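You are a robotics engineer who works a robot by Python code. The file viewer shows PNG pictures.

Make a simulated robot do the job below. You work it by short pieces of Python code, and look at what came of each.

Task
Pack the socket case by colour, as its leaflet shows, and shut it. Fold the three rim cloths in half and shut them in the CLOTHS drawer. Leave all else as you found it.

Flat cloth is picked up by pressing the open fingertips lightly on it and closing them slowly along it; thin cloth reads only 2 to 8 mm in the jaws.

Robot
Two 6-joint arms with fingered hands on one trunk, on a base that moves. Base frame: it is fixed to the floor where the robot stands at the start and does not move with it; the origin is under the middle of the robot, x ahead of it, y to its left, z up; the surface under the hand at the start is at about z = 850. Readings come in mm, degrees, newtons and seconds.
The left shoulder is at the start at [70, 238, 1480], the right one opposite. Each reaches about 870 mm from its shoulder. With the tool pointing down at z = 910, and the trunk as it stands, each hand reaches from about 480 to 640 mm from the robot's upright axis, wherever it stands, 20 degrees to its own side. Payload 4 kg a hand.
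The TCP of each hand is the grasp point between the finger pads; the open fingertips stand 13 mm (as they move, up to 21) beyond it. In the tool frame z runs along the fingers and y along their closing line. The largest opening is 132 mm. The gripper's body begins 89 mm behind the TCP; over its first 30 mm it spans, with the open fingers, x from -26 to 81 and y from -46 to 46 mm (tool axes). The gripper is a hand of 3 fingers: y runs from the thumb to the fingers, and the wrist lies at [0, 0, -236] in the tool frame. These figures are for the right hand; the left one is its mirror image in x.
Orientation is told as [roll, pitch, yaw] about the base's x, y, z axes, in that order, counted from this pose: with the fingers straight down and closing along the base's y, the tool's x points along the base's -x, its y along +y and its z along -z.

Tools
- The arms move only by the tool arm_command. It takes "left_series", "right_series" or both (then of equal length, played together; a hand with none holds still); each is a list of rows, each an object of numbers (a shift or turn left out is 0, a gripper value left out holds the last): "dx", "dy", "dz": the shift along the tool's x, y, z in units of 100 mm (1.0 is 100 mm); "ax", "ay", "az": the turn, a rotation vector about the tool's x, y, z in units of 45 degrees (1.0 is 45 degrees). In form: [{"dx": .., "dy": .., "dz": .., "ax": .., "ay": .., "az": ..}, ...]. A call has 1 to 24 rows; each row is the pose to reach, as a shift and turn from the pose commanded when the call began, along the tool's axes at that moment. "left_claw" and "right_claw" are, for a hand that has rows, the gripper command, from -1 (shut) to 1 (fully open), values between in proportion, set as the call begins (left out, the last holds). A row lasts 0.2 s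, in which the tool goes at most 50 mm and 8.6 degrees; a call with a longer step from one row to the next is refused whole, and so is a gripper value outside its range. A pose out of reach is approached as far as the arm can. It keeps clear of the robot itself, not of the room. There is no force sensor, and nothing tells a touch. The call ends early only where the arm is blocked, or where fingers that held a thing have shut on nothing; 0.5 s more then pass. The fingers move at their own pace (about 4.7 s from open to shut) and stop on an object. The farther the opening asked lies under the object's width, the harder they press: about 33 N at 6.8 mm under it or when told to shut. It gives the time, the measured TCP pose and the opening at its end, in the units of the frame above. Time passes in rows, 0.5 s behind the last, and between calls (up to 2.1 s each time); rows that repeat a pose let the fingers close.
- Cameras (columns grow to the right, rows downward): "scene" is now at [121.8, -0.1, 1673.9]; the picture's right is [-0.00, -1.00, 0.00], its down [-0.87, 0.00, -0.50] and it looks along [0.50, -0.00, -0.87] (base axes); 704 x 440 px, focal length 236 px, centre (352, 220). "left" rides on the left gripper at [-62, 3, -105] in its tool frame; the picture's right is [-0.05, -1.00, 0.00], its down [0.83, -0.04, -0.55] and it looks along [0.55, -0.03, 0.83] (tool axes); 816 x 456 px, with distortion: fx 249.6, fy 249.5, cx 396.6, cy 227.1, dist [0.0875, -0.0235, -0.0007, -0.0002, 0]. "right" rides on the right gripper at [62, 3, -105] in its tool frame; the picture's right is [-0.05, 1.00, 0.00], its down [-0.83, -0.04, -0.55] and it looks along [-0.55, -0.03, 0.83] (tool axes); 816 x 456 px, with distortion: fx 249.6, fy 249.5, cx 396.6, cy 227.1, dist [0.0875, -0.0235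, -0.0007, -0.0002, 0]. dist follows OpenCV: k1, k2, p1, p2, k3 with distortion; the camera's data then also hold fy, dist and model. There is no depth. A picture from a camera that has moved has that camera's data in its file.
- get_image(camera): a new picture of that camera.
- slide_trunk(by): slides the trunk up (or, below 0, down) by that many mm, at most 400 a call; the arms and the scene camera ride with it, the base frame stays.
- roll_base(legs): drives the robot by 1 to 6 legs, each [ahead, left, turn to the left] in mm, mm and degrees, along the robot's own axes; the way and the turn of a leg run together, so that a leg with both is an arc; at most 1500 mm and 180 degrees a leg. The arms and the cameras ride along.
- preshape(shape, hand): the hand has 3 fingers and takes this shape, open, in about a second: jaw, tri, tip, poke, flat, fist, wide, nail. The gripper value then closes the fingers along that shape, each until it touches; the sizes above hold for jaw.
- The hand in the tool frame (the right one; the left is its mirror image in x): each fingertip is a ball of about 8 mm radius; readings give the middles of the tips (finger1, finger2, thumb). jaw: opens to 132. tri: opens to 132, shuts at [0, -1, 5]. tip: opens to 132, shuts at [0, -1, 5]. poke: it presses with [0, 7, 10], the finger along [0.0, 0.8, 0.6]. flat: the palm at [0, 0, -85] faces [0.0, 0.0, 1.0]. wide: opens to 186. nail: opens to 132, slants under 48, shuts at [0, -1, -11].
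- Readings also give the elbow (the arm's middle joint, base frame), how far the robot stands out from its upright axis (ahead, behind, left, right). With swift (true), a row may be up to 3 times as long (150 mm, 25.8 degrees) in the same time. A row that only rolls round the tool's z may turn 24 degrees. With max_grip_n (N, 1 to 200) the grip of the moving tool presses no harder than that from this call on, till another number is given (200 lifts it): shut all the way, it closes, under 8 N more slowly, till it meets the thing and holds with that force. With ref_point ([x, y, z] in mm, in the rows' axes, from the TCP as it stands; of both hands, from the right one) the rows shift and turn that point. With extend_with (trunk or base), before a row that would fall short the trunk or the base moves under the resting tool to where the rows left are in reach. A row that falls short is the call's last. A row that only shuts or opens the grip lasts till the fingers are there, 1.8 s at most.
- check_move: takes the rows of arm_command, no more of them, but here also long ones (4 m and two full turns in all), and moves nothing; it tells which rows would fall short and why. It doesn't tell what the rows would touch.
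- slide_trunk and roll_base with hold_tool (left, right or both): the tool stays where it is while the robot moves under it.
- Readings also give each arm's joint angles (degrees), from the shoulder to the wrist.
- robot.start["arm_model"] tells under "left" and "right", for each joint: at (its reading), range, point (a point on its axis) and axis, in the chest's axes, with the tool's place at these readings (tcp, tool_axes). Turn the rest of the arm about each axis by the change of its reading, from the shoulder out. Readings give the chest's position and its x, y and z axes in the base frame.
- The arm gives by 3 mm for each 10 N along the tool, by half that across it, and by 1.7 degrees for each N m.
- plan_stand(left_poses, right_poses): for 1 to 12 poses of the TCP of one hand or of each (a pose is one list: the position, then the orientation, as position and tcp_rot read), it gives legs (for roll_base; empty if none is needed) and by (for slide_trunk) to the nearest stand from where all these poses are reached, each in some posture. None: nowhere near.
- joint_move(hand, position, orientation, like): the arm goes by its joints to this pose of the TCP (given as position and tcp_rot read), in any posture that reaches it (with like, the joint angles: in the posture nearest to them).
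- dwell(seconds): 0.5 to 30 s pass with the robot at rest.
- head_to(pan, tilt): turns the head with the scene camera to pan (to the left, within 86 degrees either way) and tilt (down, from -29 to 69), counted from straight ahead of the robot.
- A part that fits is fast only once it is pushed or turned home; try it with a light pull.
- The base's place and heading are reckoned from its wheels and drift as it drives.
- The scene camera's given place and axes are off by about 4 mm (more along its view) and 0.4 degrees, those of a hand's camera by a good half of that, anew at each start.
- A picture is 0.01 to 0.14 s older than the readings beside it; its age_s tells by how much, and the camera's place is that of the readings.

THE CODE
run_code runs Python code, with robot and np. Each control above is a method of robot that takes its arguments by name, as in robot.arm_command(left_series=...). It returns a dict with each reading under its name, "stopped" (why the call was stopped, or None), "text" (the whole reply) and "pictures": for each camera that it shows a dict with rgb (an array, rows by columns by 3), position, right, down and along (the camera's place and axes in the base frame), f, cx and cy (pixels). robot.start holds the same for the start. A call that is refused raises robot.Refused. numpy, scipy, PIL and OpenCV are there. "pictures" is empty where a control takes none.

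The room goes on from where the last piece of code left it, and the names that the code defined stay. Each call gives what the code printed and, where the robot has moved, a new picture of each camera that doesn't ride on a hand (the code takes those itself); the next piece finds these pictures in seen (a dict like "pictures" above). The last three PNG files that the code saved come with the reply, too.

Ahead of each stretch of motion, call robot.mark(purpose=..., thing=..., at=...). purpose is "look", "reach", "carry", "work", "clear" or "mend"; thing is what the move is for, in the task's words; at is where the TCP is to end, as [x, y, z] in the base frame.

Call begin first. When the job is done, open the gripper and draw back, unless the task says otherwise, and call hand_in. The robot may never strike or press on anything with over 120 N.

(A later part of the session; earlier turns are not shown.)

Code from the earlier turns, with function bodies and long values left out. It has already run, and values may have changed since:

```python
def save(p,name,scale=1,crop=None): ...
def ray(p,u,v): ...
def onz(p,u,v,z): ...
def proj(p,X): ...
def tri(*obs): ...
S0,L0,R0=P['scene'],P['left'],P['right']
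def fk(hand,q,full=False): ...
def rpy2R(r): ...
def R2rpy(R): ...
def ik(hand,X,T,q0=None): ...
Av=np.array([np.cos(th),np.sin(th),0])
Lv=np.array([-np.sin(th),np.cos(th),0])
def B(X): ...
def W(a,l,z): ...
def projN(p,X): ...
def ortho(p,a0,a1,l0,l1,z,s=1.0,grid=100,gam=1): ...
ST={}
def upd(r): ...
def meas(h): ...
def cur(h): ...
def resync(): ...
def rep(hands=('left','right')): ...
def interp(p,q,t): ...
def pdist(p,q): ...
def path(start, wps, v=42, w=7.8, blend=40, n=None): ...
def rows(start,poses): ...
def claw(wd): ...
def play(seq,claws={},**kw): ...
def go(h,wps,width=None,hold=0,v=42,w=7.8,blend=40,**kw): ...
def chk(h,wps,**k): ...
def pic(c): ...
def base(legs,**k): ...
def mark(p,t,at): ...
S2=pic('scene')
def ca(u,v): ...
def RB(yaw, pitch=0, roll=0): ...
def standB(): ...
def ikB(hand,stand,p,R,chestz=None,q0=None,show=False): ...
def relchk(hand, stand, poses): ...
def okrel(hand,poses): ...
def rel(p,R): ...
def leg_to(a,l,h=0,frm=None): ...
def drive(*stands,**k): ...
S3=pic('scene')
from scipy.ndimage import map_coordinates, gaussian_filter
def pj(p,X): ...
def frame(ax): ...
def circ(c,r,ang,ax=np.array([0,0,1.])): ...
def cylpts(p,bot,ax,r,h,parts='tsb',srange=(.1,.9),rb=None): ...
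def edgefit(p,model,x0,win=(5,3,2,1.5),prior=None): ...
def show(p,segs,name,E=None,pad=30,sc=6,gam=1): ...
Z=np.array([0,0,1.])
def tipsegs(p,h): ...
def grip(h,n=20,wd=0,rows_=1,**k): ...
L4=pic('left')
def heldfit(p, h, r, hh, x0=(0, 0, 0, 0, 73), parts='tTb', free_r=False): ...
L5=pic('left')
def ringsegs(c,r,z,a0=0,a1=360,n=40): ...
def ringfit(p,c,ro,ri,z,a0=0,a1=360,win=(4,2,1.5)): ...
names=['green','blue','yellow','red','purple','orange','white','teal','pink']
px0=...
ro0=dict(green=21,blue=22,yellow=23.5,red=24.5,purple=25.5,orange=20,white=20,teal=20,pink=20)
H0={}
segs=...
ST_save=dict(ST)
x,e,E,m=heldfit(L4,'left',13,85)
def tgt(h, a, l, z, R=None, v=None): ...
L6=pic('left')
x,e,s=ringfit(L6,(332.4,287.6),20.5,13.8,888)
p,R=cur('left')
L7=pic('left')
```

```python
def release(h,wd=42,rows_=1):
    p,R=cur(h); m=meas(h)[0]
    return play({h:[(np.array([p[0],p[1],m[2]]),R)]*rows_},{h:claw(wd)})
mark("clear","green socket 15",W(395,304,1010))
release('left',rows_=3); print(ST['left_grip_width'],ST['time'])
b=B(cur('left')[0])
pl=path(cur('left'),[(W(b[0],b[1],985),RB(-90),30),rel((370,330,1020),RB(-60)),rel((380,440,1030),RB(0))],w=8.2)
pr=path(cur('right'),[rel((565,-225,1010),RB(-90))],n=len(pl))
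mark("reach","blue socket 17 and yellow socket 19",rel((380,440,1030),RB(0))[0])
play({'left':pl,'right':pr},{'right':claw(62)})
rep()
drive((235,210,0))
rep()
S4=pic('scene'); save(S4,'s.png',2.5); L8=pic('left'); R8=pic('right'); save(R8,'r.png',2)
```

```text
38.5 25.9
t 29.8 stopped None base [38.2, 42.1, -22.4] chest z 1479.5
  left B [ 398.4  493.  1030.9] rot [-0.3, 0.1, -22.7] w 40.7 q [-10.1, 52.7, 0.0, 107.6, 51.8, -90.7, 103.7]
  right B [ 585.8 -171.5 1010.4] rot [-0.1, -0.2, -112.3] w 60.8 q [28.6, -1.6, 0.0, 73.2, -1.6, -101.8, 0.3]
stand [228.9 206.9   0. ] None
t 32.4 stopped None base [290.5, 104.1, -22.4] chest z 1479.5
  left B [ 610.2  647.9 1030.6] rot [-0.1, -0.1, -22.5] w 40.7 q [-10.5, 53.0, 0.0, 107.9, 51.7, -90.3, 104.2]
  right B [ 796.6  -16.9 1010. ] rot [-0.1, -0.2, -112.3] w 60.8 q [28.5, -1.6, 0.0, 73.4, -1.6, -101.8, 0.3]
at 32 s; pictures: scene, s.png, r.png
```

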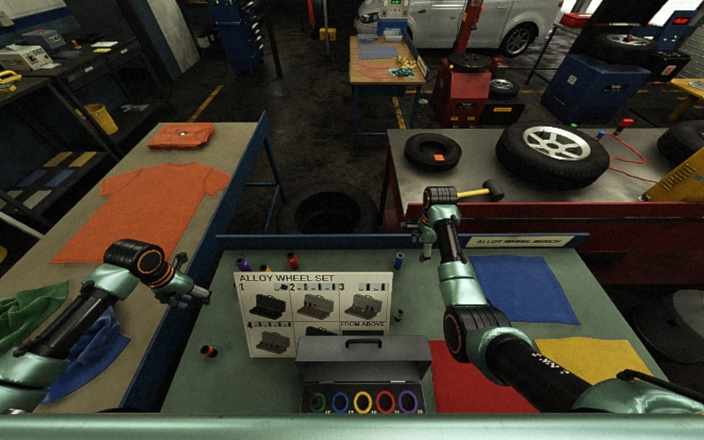

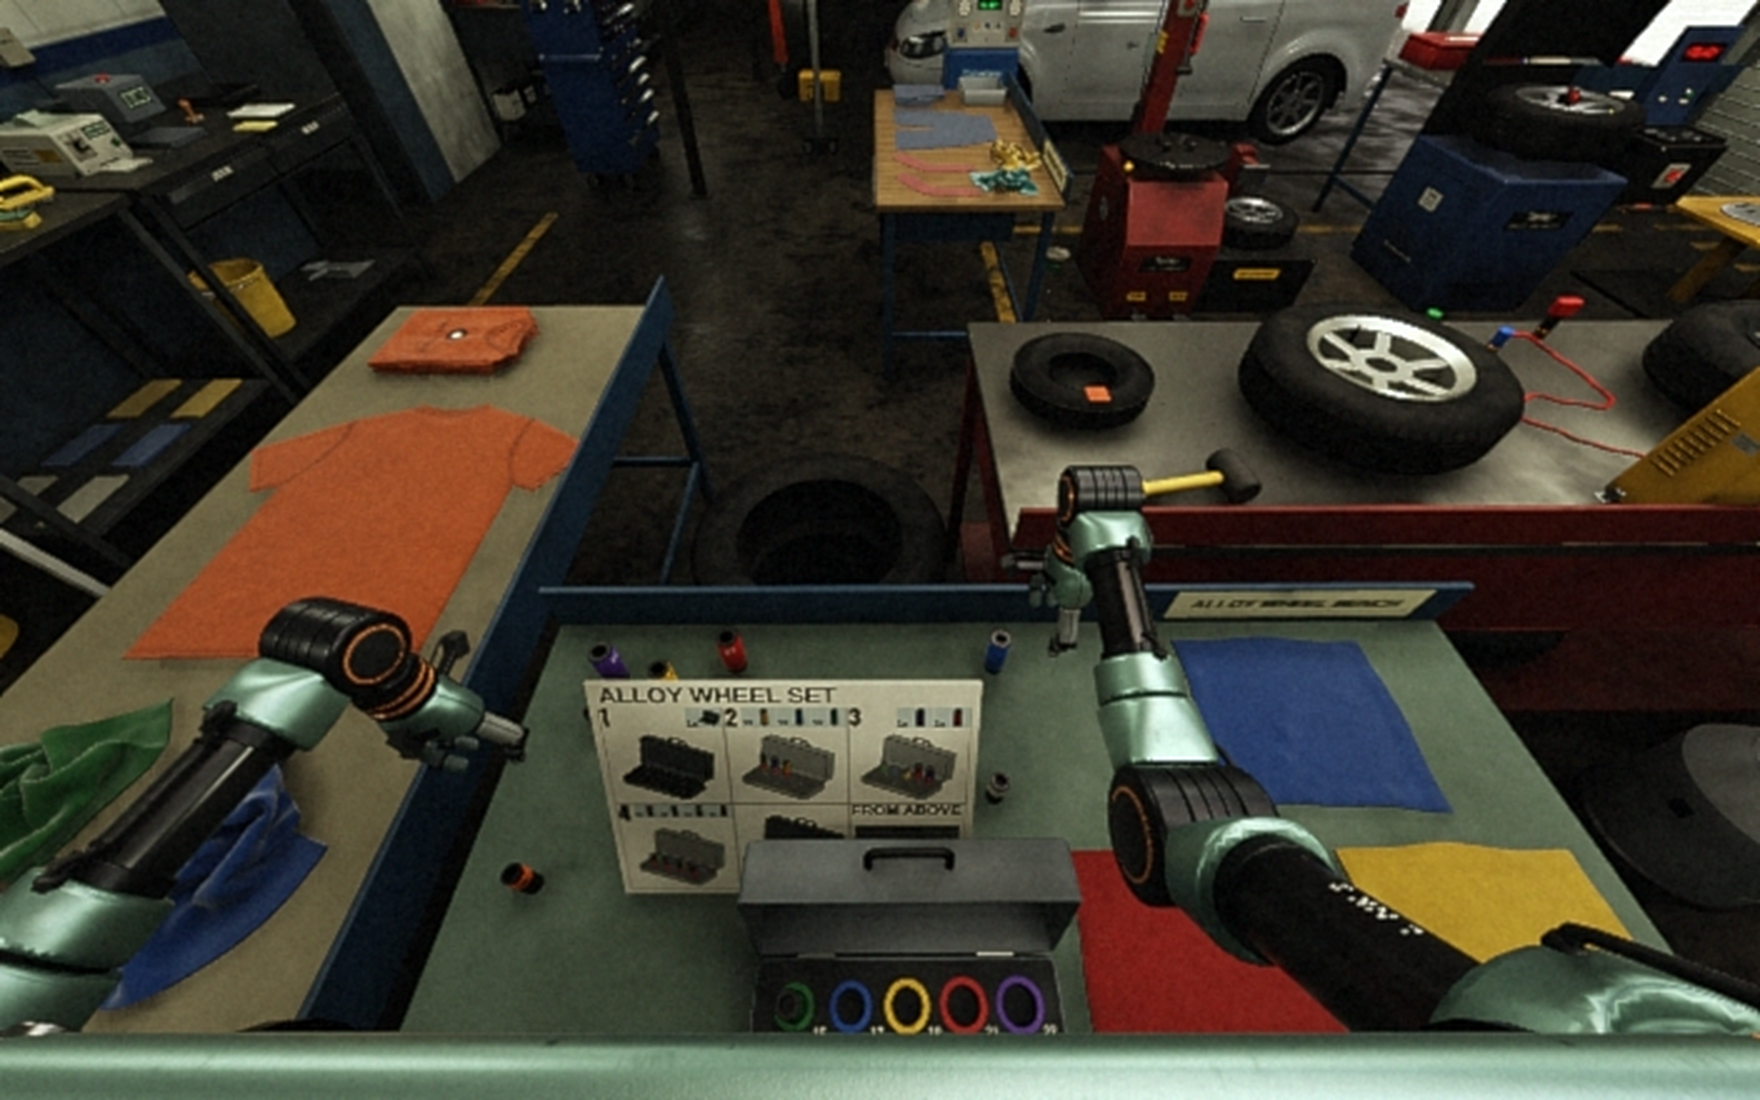

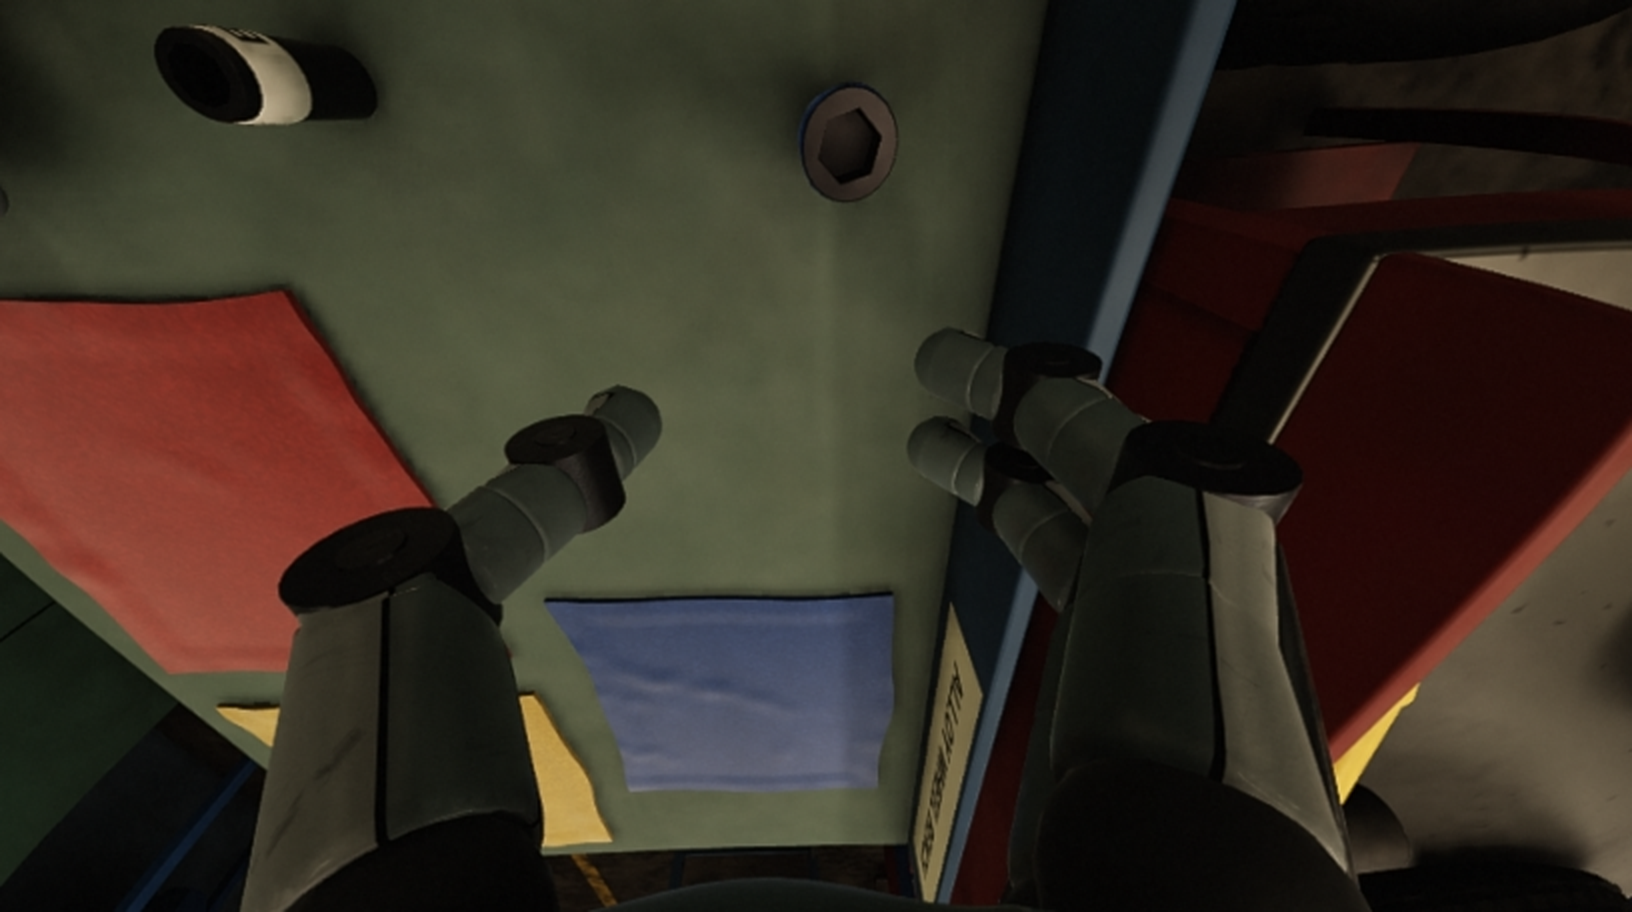

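```python
for n,(u,v,z) in dict(purple=(601,652,935),yellow=(659,667,935),red=(727,638,935),blue=(1001,637,935),white=(999,780,915),orange=(515,872,915),leafTL=(584,681,1120),leafTR=(982,681,1120),holeP=(1021,1004,888),holeB=(851,1005,888)).items(): print(n,B(onz(S4,u/2.5,v/2.5,z)))
t=B(onz(R8,849/2,143/2,935)); print(t,B(R8['position']))
m=lambda x:[ringsegs(x,x[2],935)]
x,e,E=edgefit(R8,m,[t[0],t[1],14.5]); print('blue',x,e); blue=x
show(R8,tipsegs(R8,'right')+m(x),'a.png',gam=.6)
print('white',B(onz(R8,200/2,75/2,915)))
st=standB()
for p in [(815,32,1010),(815,32,922)]: ikB('right',st,p,RB(-90),show=True)
relchk('right',st,[((815,32,1010),RB(-90)),((815,32,922),RB(-90))])
for p in [(770,640,1030),(775,530,1010),(775,530,922),(820,436,922),(805,622,922)]: ikB('left',st,p,RB(0),show=True)
relchk('left',st,[(p,RB(0)) for p in [(770,640,1030),(775,530,1010),(775,530,922),(820,436,922),(805,622,922)]])
```

```text
purple [796.  611.7 935. ]
yellow [771.6 522.1 935. ]
red [819.2 433.4 935. ]
blue [820.4  29.7 935. ]
white [619.9  55.8 915. ]
orange [515.2 635.1 915. ]
leafTL [ 654.5  520.3 1120. ]
leafTR [ 653.9  101.3 1120. ]
holeP [392.8  57.7 888. ]
holeB [392.3 240.1 888. ]
[814.4  36.3 935. ] [ 798.4   45.9 1115.1]
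blue [814.3  34.8  14.1] 0.3609675066492403
white [618.2  58.6 915. ]
right [ 815.   32. 1010.] q [ 33.7  -7.4   0.   64.1  -6.2 -98.    3.3] err 0.0 elbow [ 499.2   10.7 1232.2] wrist [ 815.    32.  1246.4]
right [815.  32. 922.] q [ 36.2  -6.3   0.   43.9  -5.2 -80.4   4.6] err 0.0 elbow [ 510.2    4.6 1240.6] wrist [ 815.    32.  1158.4]
every row is in reach
right fingertips at the last pose, as now bent (base frame): [[805.0, -284.0, 918.0], [796.0, -307.0, 918.0], [728.0, -266.0, 918.0]]
left [ 770.  640. 1030.] q [  27.9   25.5    0.    70.5   22.7 -100.1   81.6] err 0.0 elbow [ 459.6  582.6 1238.3] wrist [ 769.9  640.  1266.4]
left [ 775.  530. 1010.] q [  25.7   11.6    0.    76.    10.6 -101.9   87.2] err 0.0 elbow [ 460.9  508.9 1209.9] wrist [ 774.9  530.  1246.4]
left [775. 530. 922.] q [ 26.1   9.7   0.   59.6   8.7 -86.1  85.1] err 0.0 elbow [ 463.8  498.7 1209.5] wrist [ 774.9  530.  1158.4]
left [820. 436. 922.] q [ 36.9  -0.9   0.   43.2  -0.7 -80.2  90.6] err 0.0 elbow [ 514.3  439.8 1241.8] wrist [ 819.9  436.  1158.4]
left [805. 622. 922.] q [ 40.2  17.2   0.   33.6  13.5 -75.5  75.3] err 0.0 elbow [ 518.5  539.4 1265.6] wrist [ 805.   622.  1158.4]
every row is in reach
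left fingertips at the last pose, as now bent (base frame): [[1003.0, 291.0, 917.0], [981.0, 300.0, 918.0], [969.0, 241.0, 919.0]]
at 32 s; pictures: scene, a.png
```

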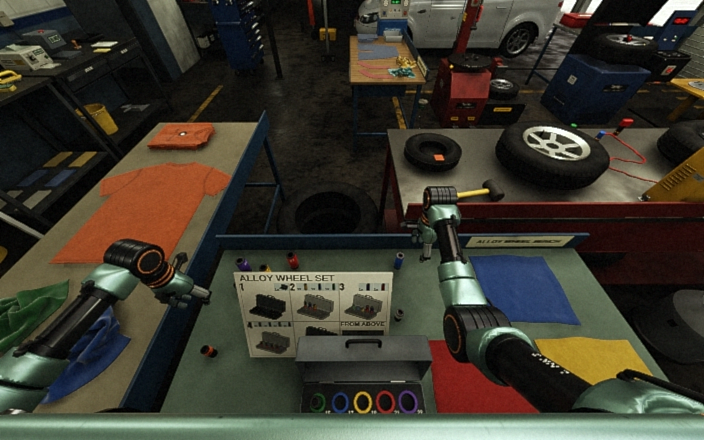

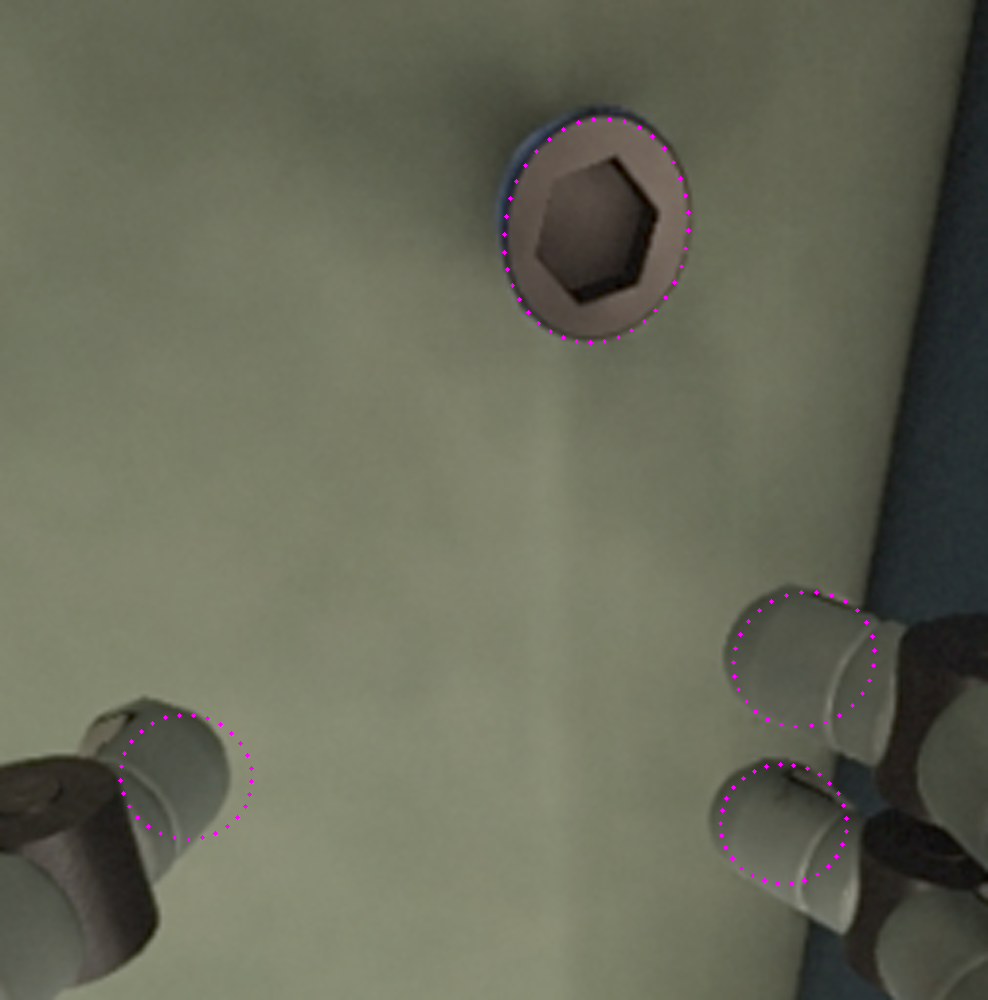

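```python
mark("reach","blue socket 17 and yellow socket 19",W(815.3,34.5,923))
pl=path(cur('left'),[(W(770,645,1025),RB(0)),(W(772,526,1000),RB(0))],blend=60)
pr=path(cur('right'),[(W(815.3,34.5,985),RB(-90),25),(W(815.3,34.5,923),RB(-90),18)],blend=15,n=len(pl))
play({'left':pl,'right':pr},{'left':claw(58),'right':claw(52)})
rep()
L9=pic('left'); R9=pic('right'); save(L9,'l.png',2); save(R9,'r.png',4,(280,100,520,300))
```

```text
t 35.1 stopped None base [290.3, 104.1, -22.4] chest z 1479.5
  left B [ 771.   526.  1000.4] rot [0.0, -0.1, -22.4] w 56.9 q [23.5, 11.2, 0.0, 78.1, 10.4, -101.5, 87.7]
  right B [815.2  34.1 923.5] rot [-0.1, -0.2, -112.3] w 51.1 q [34.7, -6.7, 0.0, 47.1, -5.7, -81.9, 4.5]
at 35 s; pictures: scene, l.png, r.png
```

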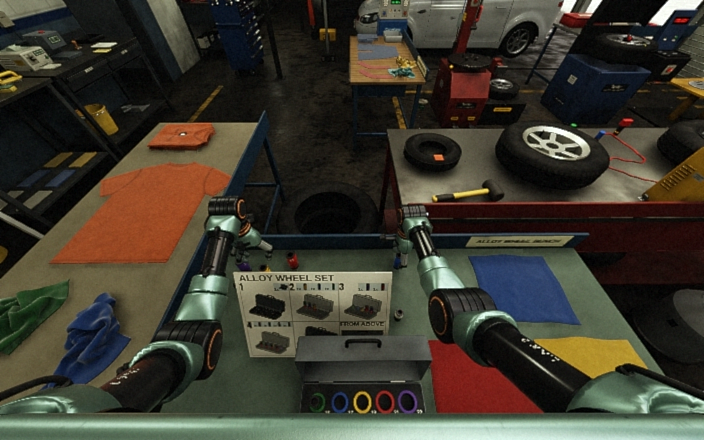

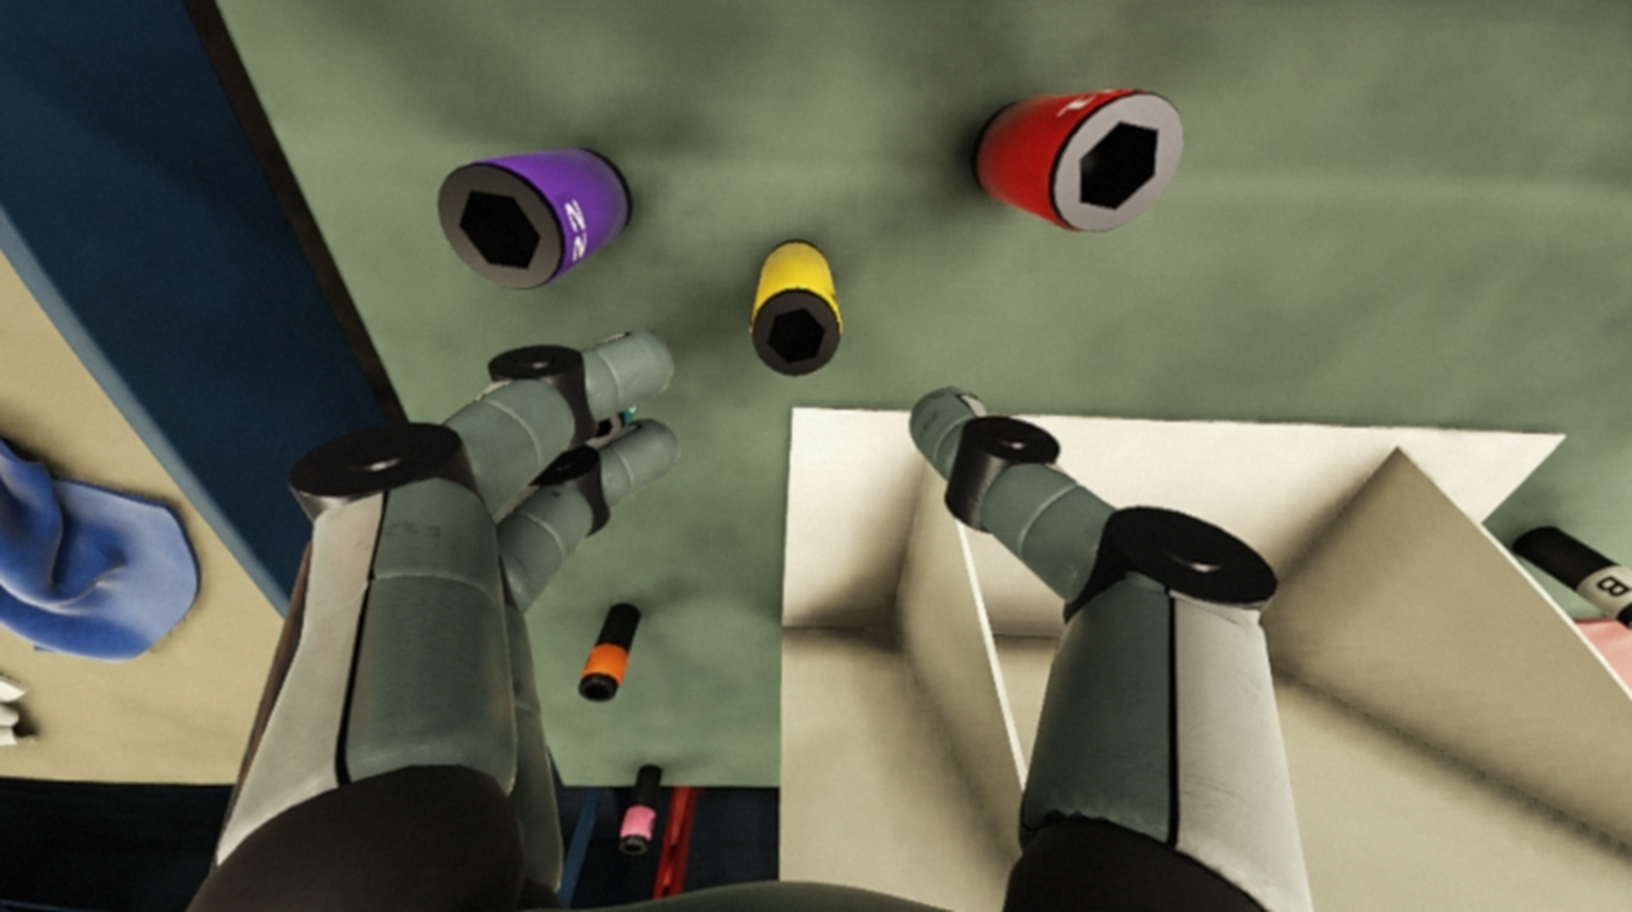

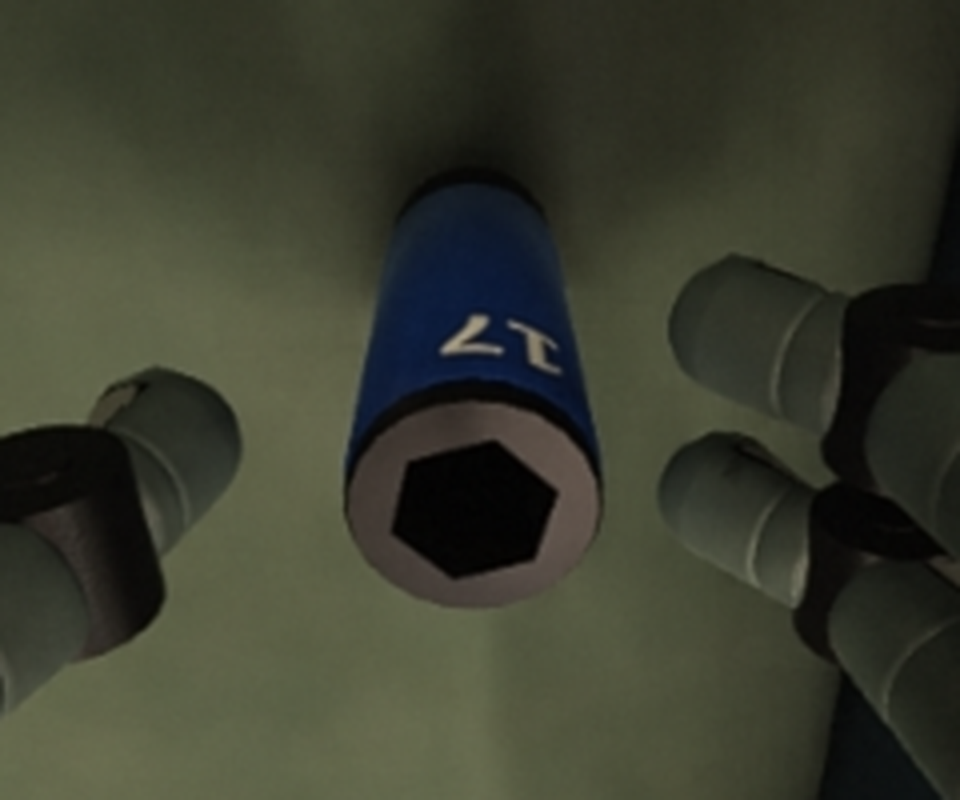

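```python
def topfit(p,u,v,z,r):
    t=B(onz(p,u,v,z)); m=lambda x:[ringsegs(x,x[2],z)]
    x,e,E=edgefit(p,m,[t[0],t[1],r],win=(3,1.5,1)); return x,e
def botpt(p,u,v,r,z=850):
    X=onz(p,u,v,z); d=X-p['position']; d[2]=0; return B(X+d/np.linalg.norm(d)*r)
print('yellow',topfit(L9,796/2,333/2,935,15),botpt(L9,796/2,240/2,15.2))
print('red',topfit(L9,1118/2,162/2,935,16),botpt(L9,973/2,163/2,16.4))
print('purple',topfit(L9,500/2,226/2,935,17),botpt(L9,633/2,196/2,17))
print('orange',botpt(L9,626/2,603/2,12),B(onz(L9,598/2,688/2,915)),'pink',botpt(L9,650/2,765/2,12))
print('blue',topfit(R9,280+474/4,100+503/4,935,14),botpt(R9,280+473/4,100+167/4,14))
print('foot',B(onz(L9,793/2,407/2,852)),B(onz(L9,1565/2,435/2,852)))
```

```text
yellow (array([770.8, 524.3,  15.5]), 0.13211989123208576) [770.  523.6 850. ]
red (array([823.4, 435.4,  16.5]), 0.23474541901794185) [815.6 434.  850. ]
purple (array([797.7, 615.7,  17.7]), 0.19483422326074057) [791.1 613.8 850. ]
orange [511.9 642.2 850. ] [521.2 637.3 915. ] pink [274.9 644.7 850. ]
blue (array([814.5,  33.5,  14.2]), 0.1923605181864531) [815.2  34.3 850. ]
foot [697.6 521.7 852. ] [699.5  95.4 852. ]
at 35 s; pictures: none, as the robot has not moved
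```

```python
mark("reach","blue socket 17 and yellow socket 19",W(770.4,522.8,925))
pl=path(cur('left'),[tgt('left',770.4,522.8,960,v=18),tgt('left',770.4,522.8,924.5,v=12)],blend=10)
play({'left':pl,'right':[cur('right')]*len(pl)},{'right':-1},max_grip_n=20)
rep(); print(ST['right_fingertips'])
L10=pic('left'); save(L10,'l.png',2); R10=pic('right'); save(R10,'r.png',4,(280,100,520,300))
print('yellow',topfit(L10,396,226,935,15.3),'foot',B(onz(L10,396,230,852)))
```

```text
t 36.8 stopped None base [290.3, 104.1, -22.4] chest z 1479.5
  left B [770.8 522.7 924.9] rot [0.0, -0.1, -22.5] w 56.9 q [23.5, 9.2, 0.0, 64.6, 8.4, -88.2, 86.1]
  right B [814.9  34.  923. ] rot [-0.1, -0.2, -112.3] w 20.9 q [34.7, -6.7, 0.0, 47.1, -5.7, -81.9, 4.4]
[[12.2, 18.4, 5.3], [-11.8, 19.7, 5.0], [0.6, -18.2, 3.7]]
yellow (array([770.5, 524.5,  15.9]), 0.5301205425165871) foot [711.8 519.6 852. ]
at 37 s; pictures: scene, l.png, r.png
```

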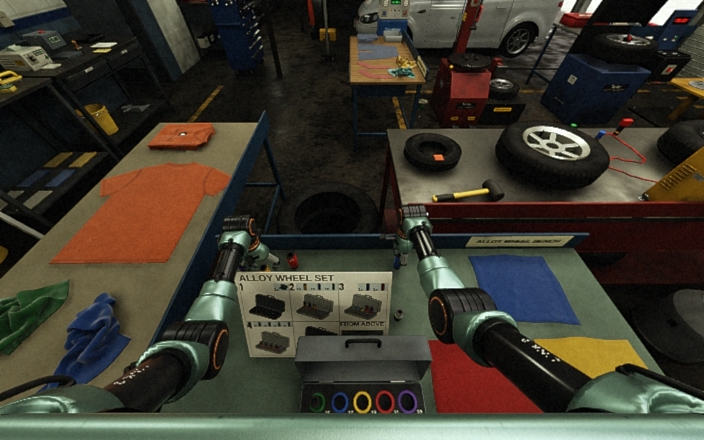

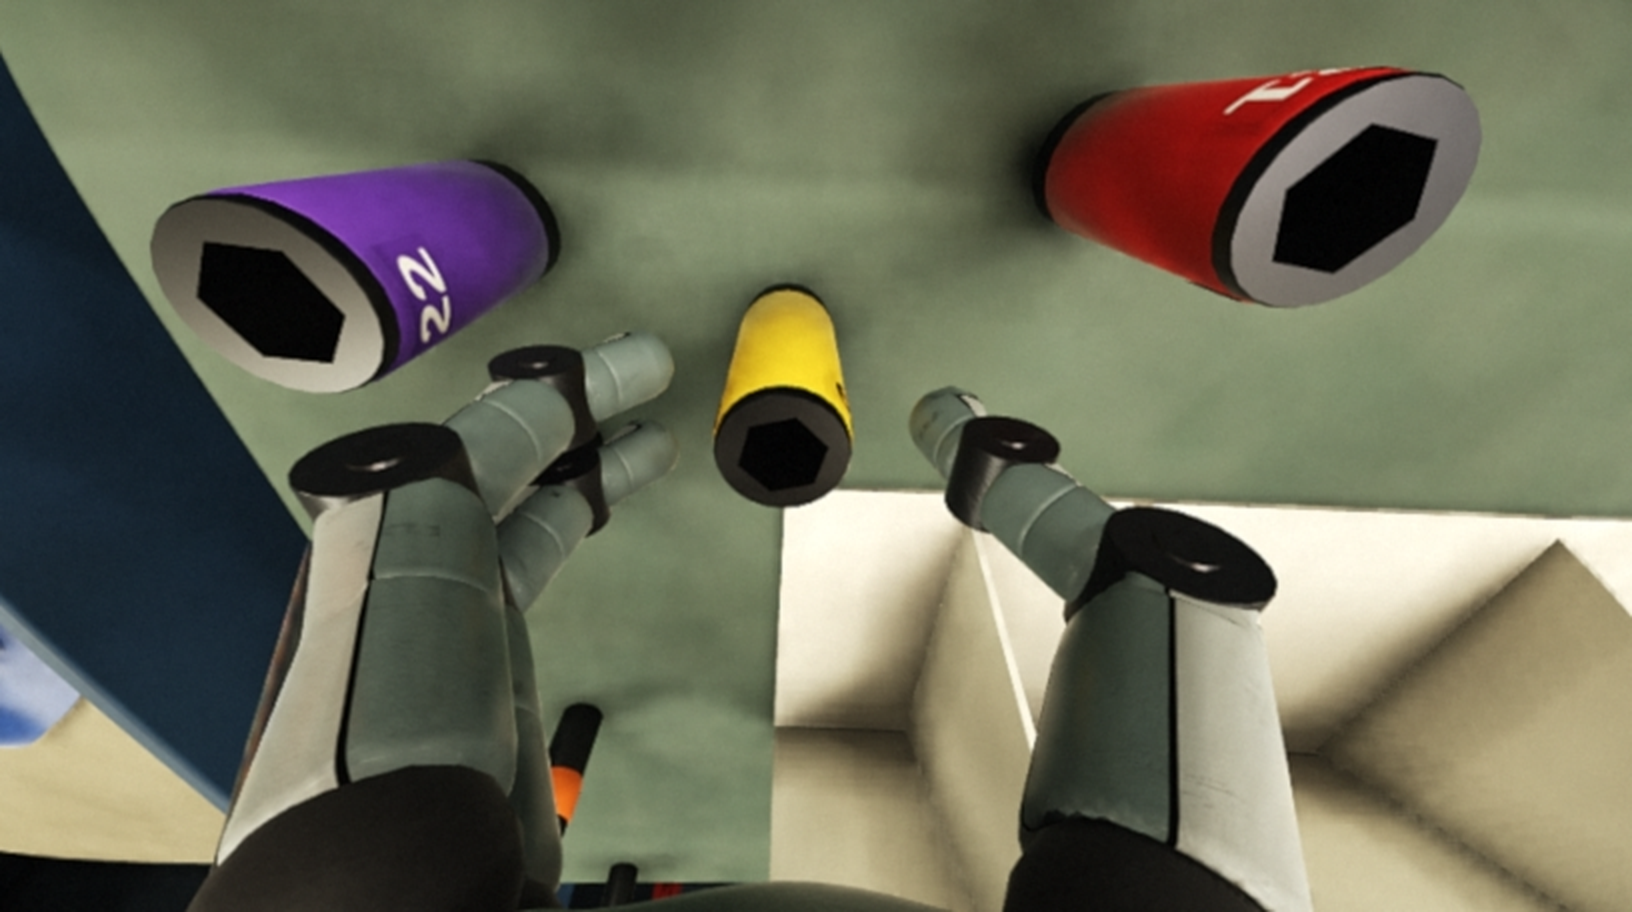

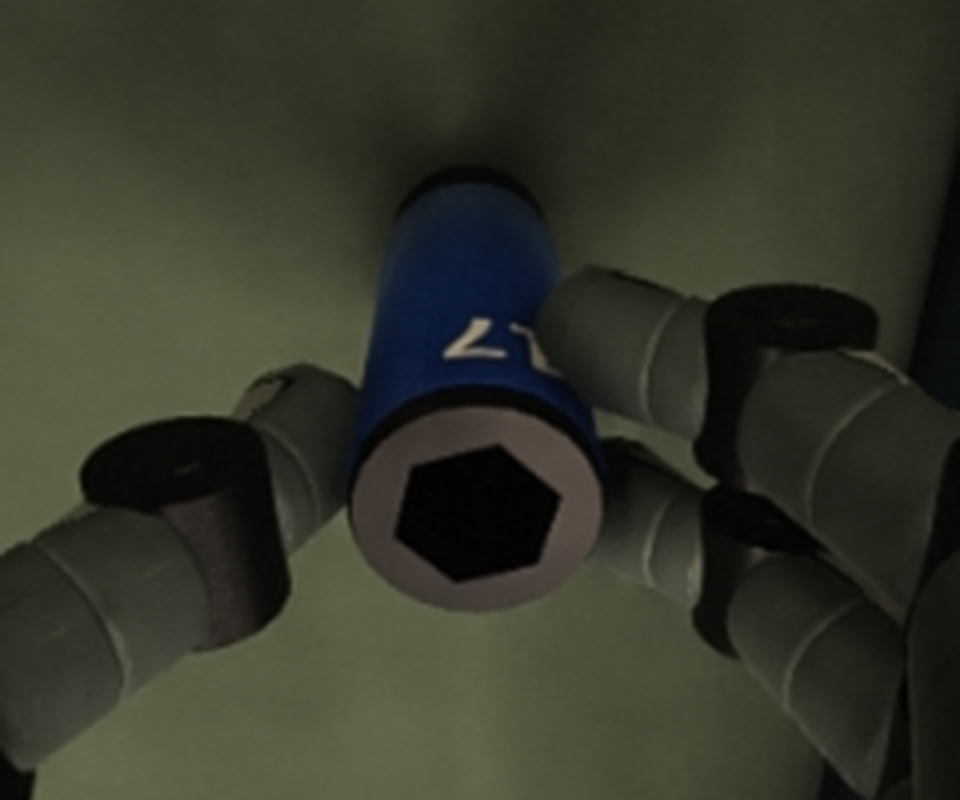

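```python
HELD={}
def note_held(h,p,r,name):
    # bottom edge of the socket while it still stands on the bench
    Tp,TR=meas(h); im=np.asarray(p['rgb']).astype(float).sum(2)
    def m(x):
        bot=Tp+TR@np.array([x[0],x[1],0.]); bot[2]=850; return cylpts(p,bot,Z,r,85,'b')
    # start: find the outer edge of the dark foot along the middle column
    u0,v0=pj(p,np.r_[Tp[:2],850])[0]; best=None
    for dx in np.arange(-4,4.1,.25):
        for dy in np.arange(-4,4.1,.5):
            s=pj(p,m([dx,dy])[0]); N=s-pj(p,np.r_[(Tp+TR@np.array([dx,dy,0]))[:2],850])[0]; N/=np.linalg.norm(N,axis=1)[:,None]
            f=lambda Q:map_coordinates(im,[Q[:,1]-.5,Q[:,0]-.5],order=1)
            g=np.mean(f(s+N*.8)-f(s-N*.8))
            if best is None or g>best[0]: best=(g,dx,dy)
    HELD[h]=np.array([best[1],best[2],Tp[2]-850]); print(name,'bottom in tool',HELD[h],'score',round(best[0]))
    return m(best[1:])
s=note_held('right',R10,14.1,'blue'); show(R10,s,'a.png',gam=.6,pad=20,sc=8)
mark("reach","yellow socket 19",cur('left')[0])
grip('left',20)
L11=pic('left'); s=note_held('left',L11,15.3,'yellow'); show(L11,s,'b.png',pad=20,sc=8); save(L11,'l.png',4,(280,100,520,300))
wl=[(W(770.5,523,1022),RB(0),30),(W(750,645,1028),RB(-20)),(W(570,645,1025),RB(-75)),(W(489,510,1020),RB(-90))]
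wr=[(W(815,34,1000),RB(-90),30),(W(795,-85,1020),RB(-90)),(W(660,-85,1020),RB(-90))]
chk('left',wl); chk('right',wr)
```

```text
blue bottom in tool [ 0.8 -1.  73. ] score 33
grip 23.4 [[-12.1, 18.2, 5.2], [12.1, 21.2, 4.3], [0.0, -20.1, 4.0]] t 38.9
yellow bottom in tool [ 0.8  0.5 74.5] score 99
every row is in reach
left fingertips at the last pose, as now bent (base frame): [[658.0, 267.0, 1015.0], [670.0, 288.0, 1015.0], [627.0, 293.0, 1016.0]]
every row is in reach
right fingertips at the last pose, as now bent (base frame): [[598.0, -326.0, 1015.0], [591.0, -349.0, 1015.0], [560.0, -323.0, 1016.0]]
at 39 s; pictures: scene, a.png, b.png, l.png
```

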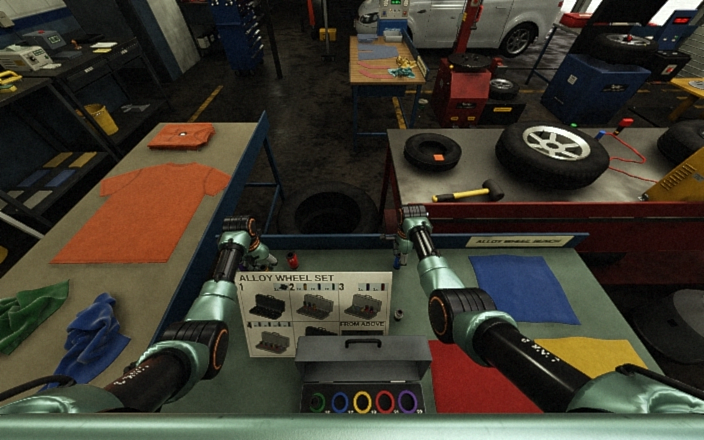

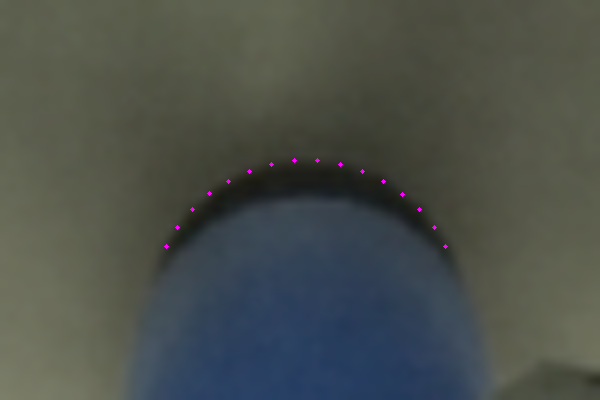

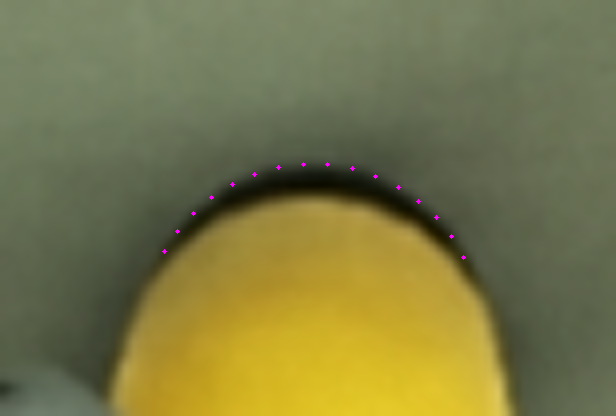

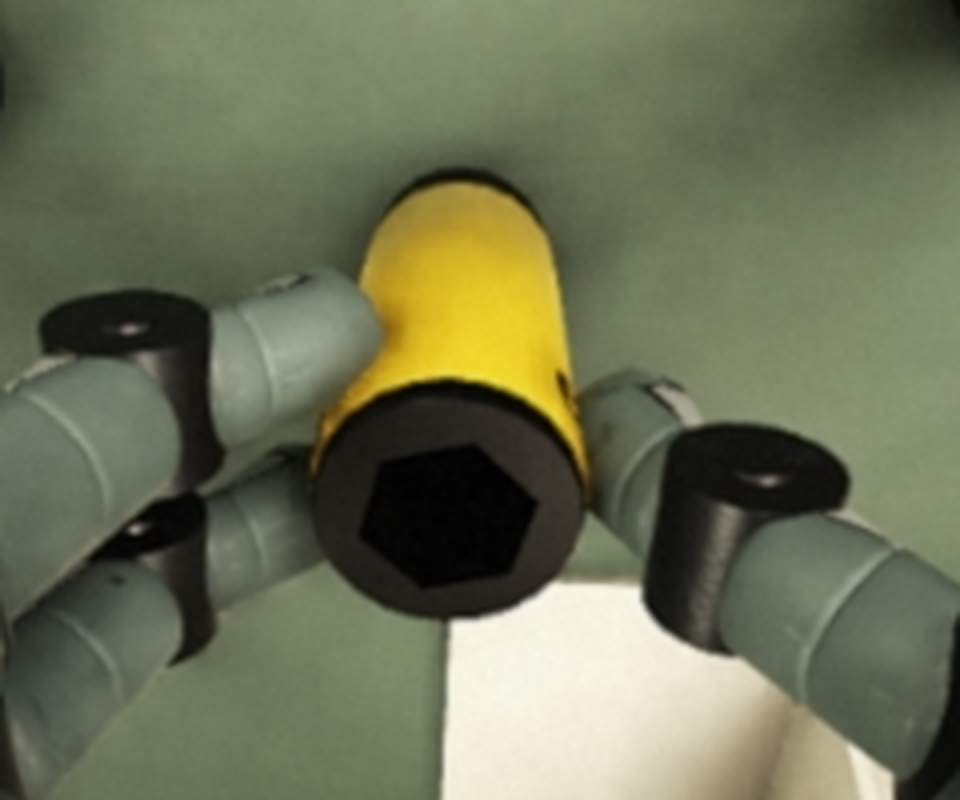

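```python
def both(wl,wr,claws={},blend=40,**kw):
    pl=path(cur('left'),wl,blend=blend); pr=path(cur('right'),wr,blend=blend); n=max(len(pl),len(pr))
    if len(pl)<n: pl=path(cur('left'),wl,blend=blend,n=n)
    if len(pr)<n: pr=path(cur('right'),wr,blend=blend,n=n)
    return play({'left':pl,'right':pr},claws,**kw)
H0['teal']=np.r_[(H0['white'][:2]+H0['pink'][:2])/2,20.6,13.3]
def case_scene(p,guess):
    # shift of the case against H0, from the front row's rings in the scene picture
    best=None; im=np.asarray(p['rgb']).astype(float).max(2)
    for da in np.arange(-25,25.1,1):
        for dl in np.arange(-25,25.1,1):
            P_=np.vstack([ringsegs(H0[n][:2]+guess+[da,dl],H0[n][2]-3.3,888.5,n=16) for n in names]); U=pj(p,P_)
            g=np.minimum(map_coordinates(im,[U[:,1]-.5,U[:,0]-.5],order=1),140).mean()
            if best is None or g>best[0]: best=(g,da,dl)
    return guess+np.array(best[1:])
print('scene shift at S3',case_scene(S3,np.zeros(2)),'hand said',np.array([396.1,303.9])-H0['green'][:2])
mark("carry","yellow socket 19",W(396,180,930))
both(wl,wr)
drive((20,-60,0))
rep()
S5=pic('scene'); sh=case_scene(S5,np.array([-8.,4])); print(sh)
```

```text
scene shift at S3 [-8.  6.] hand said [-8.6  3.9]
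off left dB [-1.9 -0.5  0.6] ang 0.4
stand [ 27.4 -51.6   0.2] None
t 46.5 stopped None base [5.7, -58.2, -22.2] chest z 1479.5
  left B [ 282.7  251.6 1020.2] rot [0.0, 0.1, -112.0] w 23.4 q [-30.2, 32.7, 0.0, 135.3, 28.1, -99.4, 23.0]
  right B [ 457.3 -342.4 1020.4] rot [0.1, 0.1, -112.0] w 19.8 q [4.4, 12.6, 0.0, 107.3, 13.6, -111.1, 3.8]
[-7. 11.]
at 46 s; pictures: scene
```

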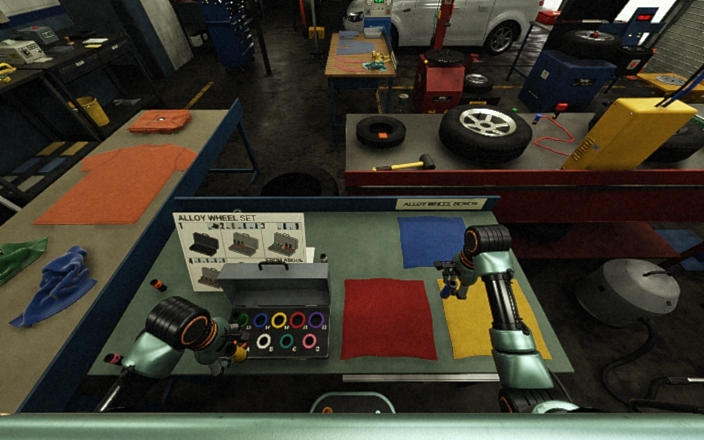

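```python
def hole_fit(h,name,guess,others=(),z=888.5,show_=True):
    p=pic(h); cam=B(p['position']); c=H0[name][:2]+guess
    a=np.degrees(np.arctan2(cam[1]-c[1],cam[0]-c[0]))
    x,e,segs=ringfit(p,c,H0[name][2],H0[name][3],z,a-75,a+75); sh=[x[:2]-H0[name][:2]]; print(name,x,round(e,2),'shift',sh[0])
    for n in others:
        x,e,s=ringfit(p,H0[n][:2]+guess,H0[n][2],H0[n][3],z); segs+=s; sh.append(x[:2]-H0[n][:2]); print(n,x,round(e,2),'shift',sh[-1])
    Tp,TR=meas(h); bot=Tp+TR@HELD[h]; print('socket bottom',B(bot))
    if show_: show(p,segs+cylpts(p,bot,-TR[:,2],H0[name][3]-1.8,85,'tTb'),'a.png',gam=.6 if h=='right' else 1)
    return sh
c=H0['yellow'][:2]+[-7.6,8.9]
go('left',[(W(345,200,1005),RB(-90)),(W(c[0]-.5,c[1]-.8,982),RB(-90))])
rep(['left'])
sh=hole_fit('left','yellow',np.array([-7.6,8.9]),['red','teal'])
```

```text
t 48.4 stopped None base [5.8, -58.2, -22.2] chest z 1479.5
  left B [398.3 186.1 981.5] rot [-0.1, 0.0, -112.4] w 23.4 q [-7.2, -0.5, 0.0, 113.7, -0.4, -106.4, -0.4]
yellow [397.2 187.9  24.   17.3] 0.01 shift [-8.3 11.2]
red [398.2 126.2  25.2  18.7] 0.11 shift [-7.6 11.3]
teal [334.1 150.9  20.4  13.9] 0.01 shift [-7.9 10.7]
socket bottom [398.7 186.9 907. ]
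at 48 s; pictures: scene, a.png
```

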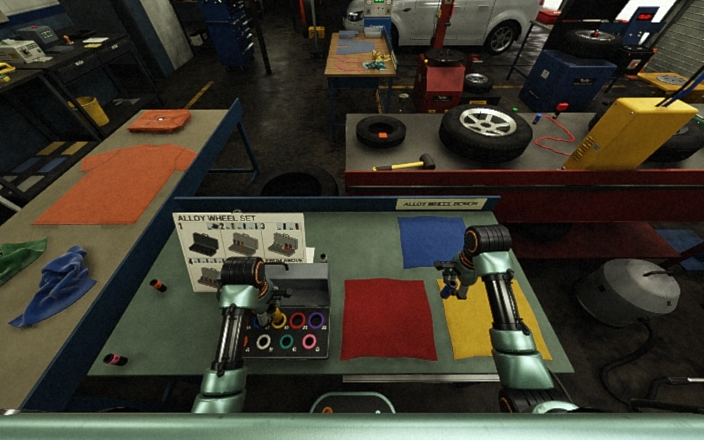

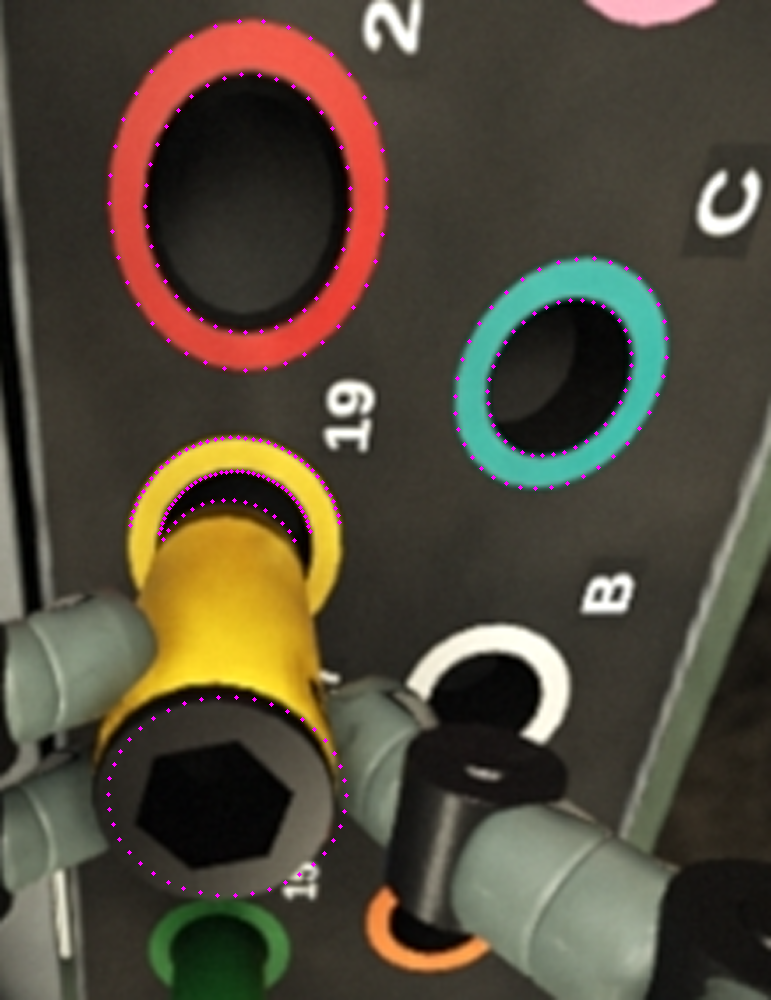

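```python
def insert(h,hole,floor=856,press=2.5,crop=(290,90,510,290)):
    Tp,TR=meas(h); bot=B(Tp+TR@HELD[h]); t=B(Tp); a,l=t[0]+hole[0]-bot[0],t[1]+hole[1]-bot[1]
    zr=888.5+HELD[h][2]
    go(h,[tgt(h,a,l,zr+8,v=10),tgt(h,a,l,zr-8,v=7),tgt(h,a,l,floor+HELD[h][2]-press,v=9)],blend=2)
    rep([h]); print('bottom z',B(meas(h)[0]+meas(h)[1]@HELD[h]))
    p=pic(h); im=((np.asarray(p['rgb'])/255.)**(.6 if h=='right' else 1)*255).astype(np.uint8); save({'rgb':im},'a.png',4,crop)
mark("work","yellow socket 19",W(396.7,186.7,929))
insert('left',(397.0,187.6))
```

```text
off left dB [0.8 1.4 3. ] ang 0.1
t 50.4 stopped None base [5.8, -58.2, -22.2] chest z 1479.7
  left B [396.4 186.9 931. ] rot [0.1, 0.0, -112.4] w 23.8 q [-8.4, -0.2, 0.0, 105.5, -0.1, -97.0, -0.3]
bottom z [397.  187.6 856.5]
at 50 s; pictures: scene, a.png
```

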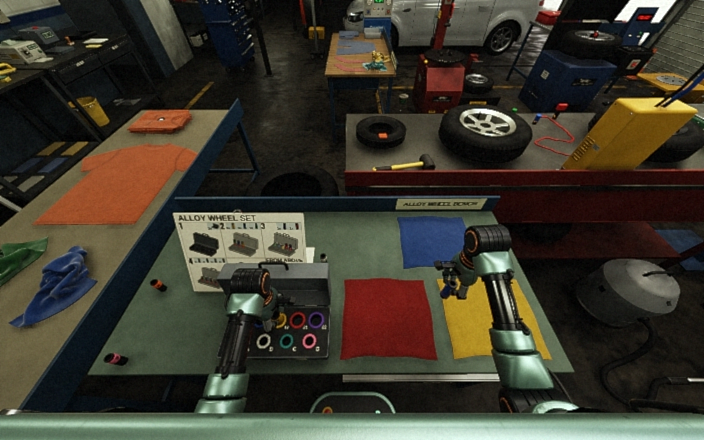

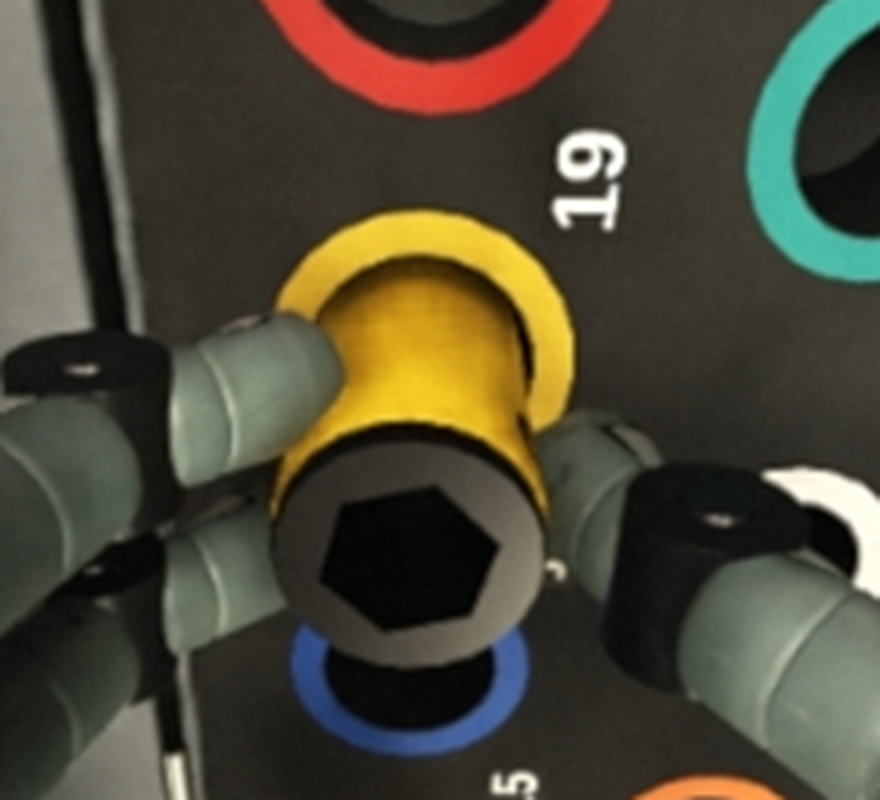

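```python
print('right leg foot',B(onz(S2,1120/2.5,767/2.5,0)),'left table foot',B(onz(S2,560/2.5,812/2.5,0)))
mark("clear","yellow socket 19",W(370,190,1015))
release('left',44,3); b=B(cur('left')[0])
both([(W(b[0],b[1],985),RB(-90),30),(W(370,195,1015),RB(-90))],[rel((325,-240,1018),RB(-90))],blend=15)
mark("carry","blue socket 17",W(397,248,930))
drive((15,482,0))
rep()
S6=pic('scene'); sh=case_scene(S6,np.array([-8.,10])); print(sh)
```

```text
right leg foot [ 315.5 -686.8    0. ] left table foot [196.8 865.2   0. ]
stand [ 19.7 480.7   0.1] None
t 56.2 stopped None base [201.4, 436.9, -22.3] chest z 1479.5
  left B [ 360.9  731.3 1014.8] rot [0.0, -0.3, -112.5] w 44.6 q [-10.6, 2.6, 0.0, 123.2, 2.9, -112.4, 1.4]
  right B [ 342.9  244.4 1018.6] rot [0.1, -0.1, -112.1] w 19.4 q [-14.1, 1.6, 0.0, 126.7, 1.7, -112.4, 0.8]
[-5. -8.]
at 56 s; pictures: scene
```

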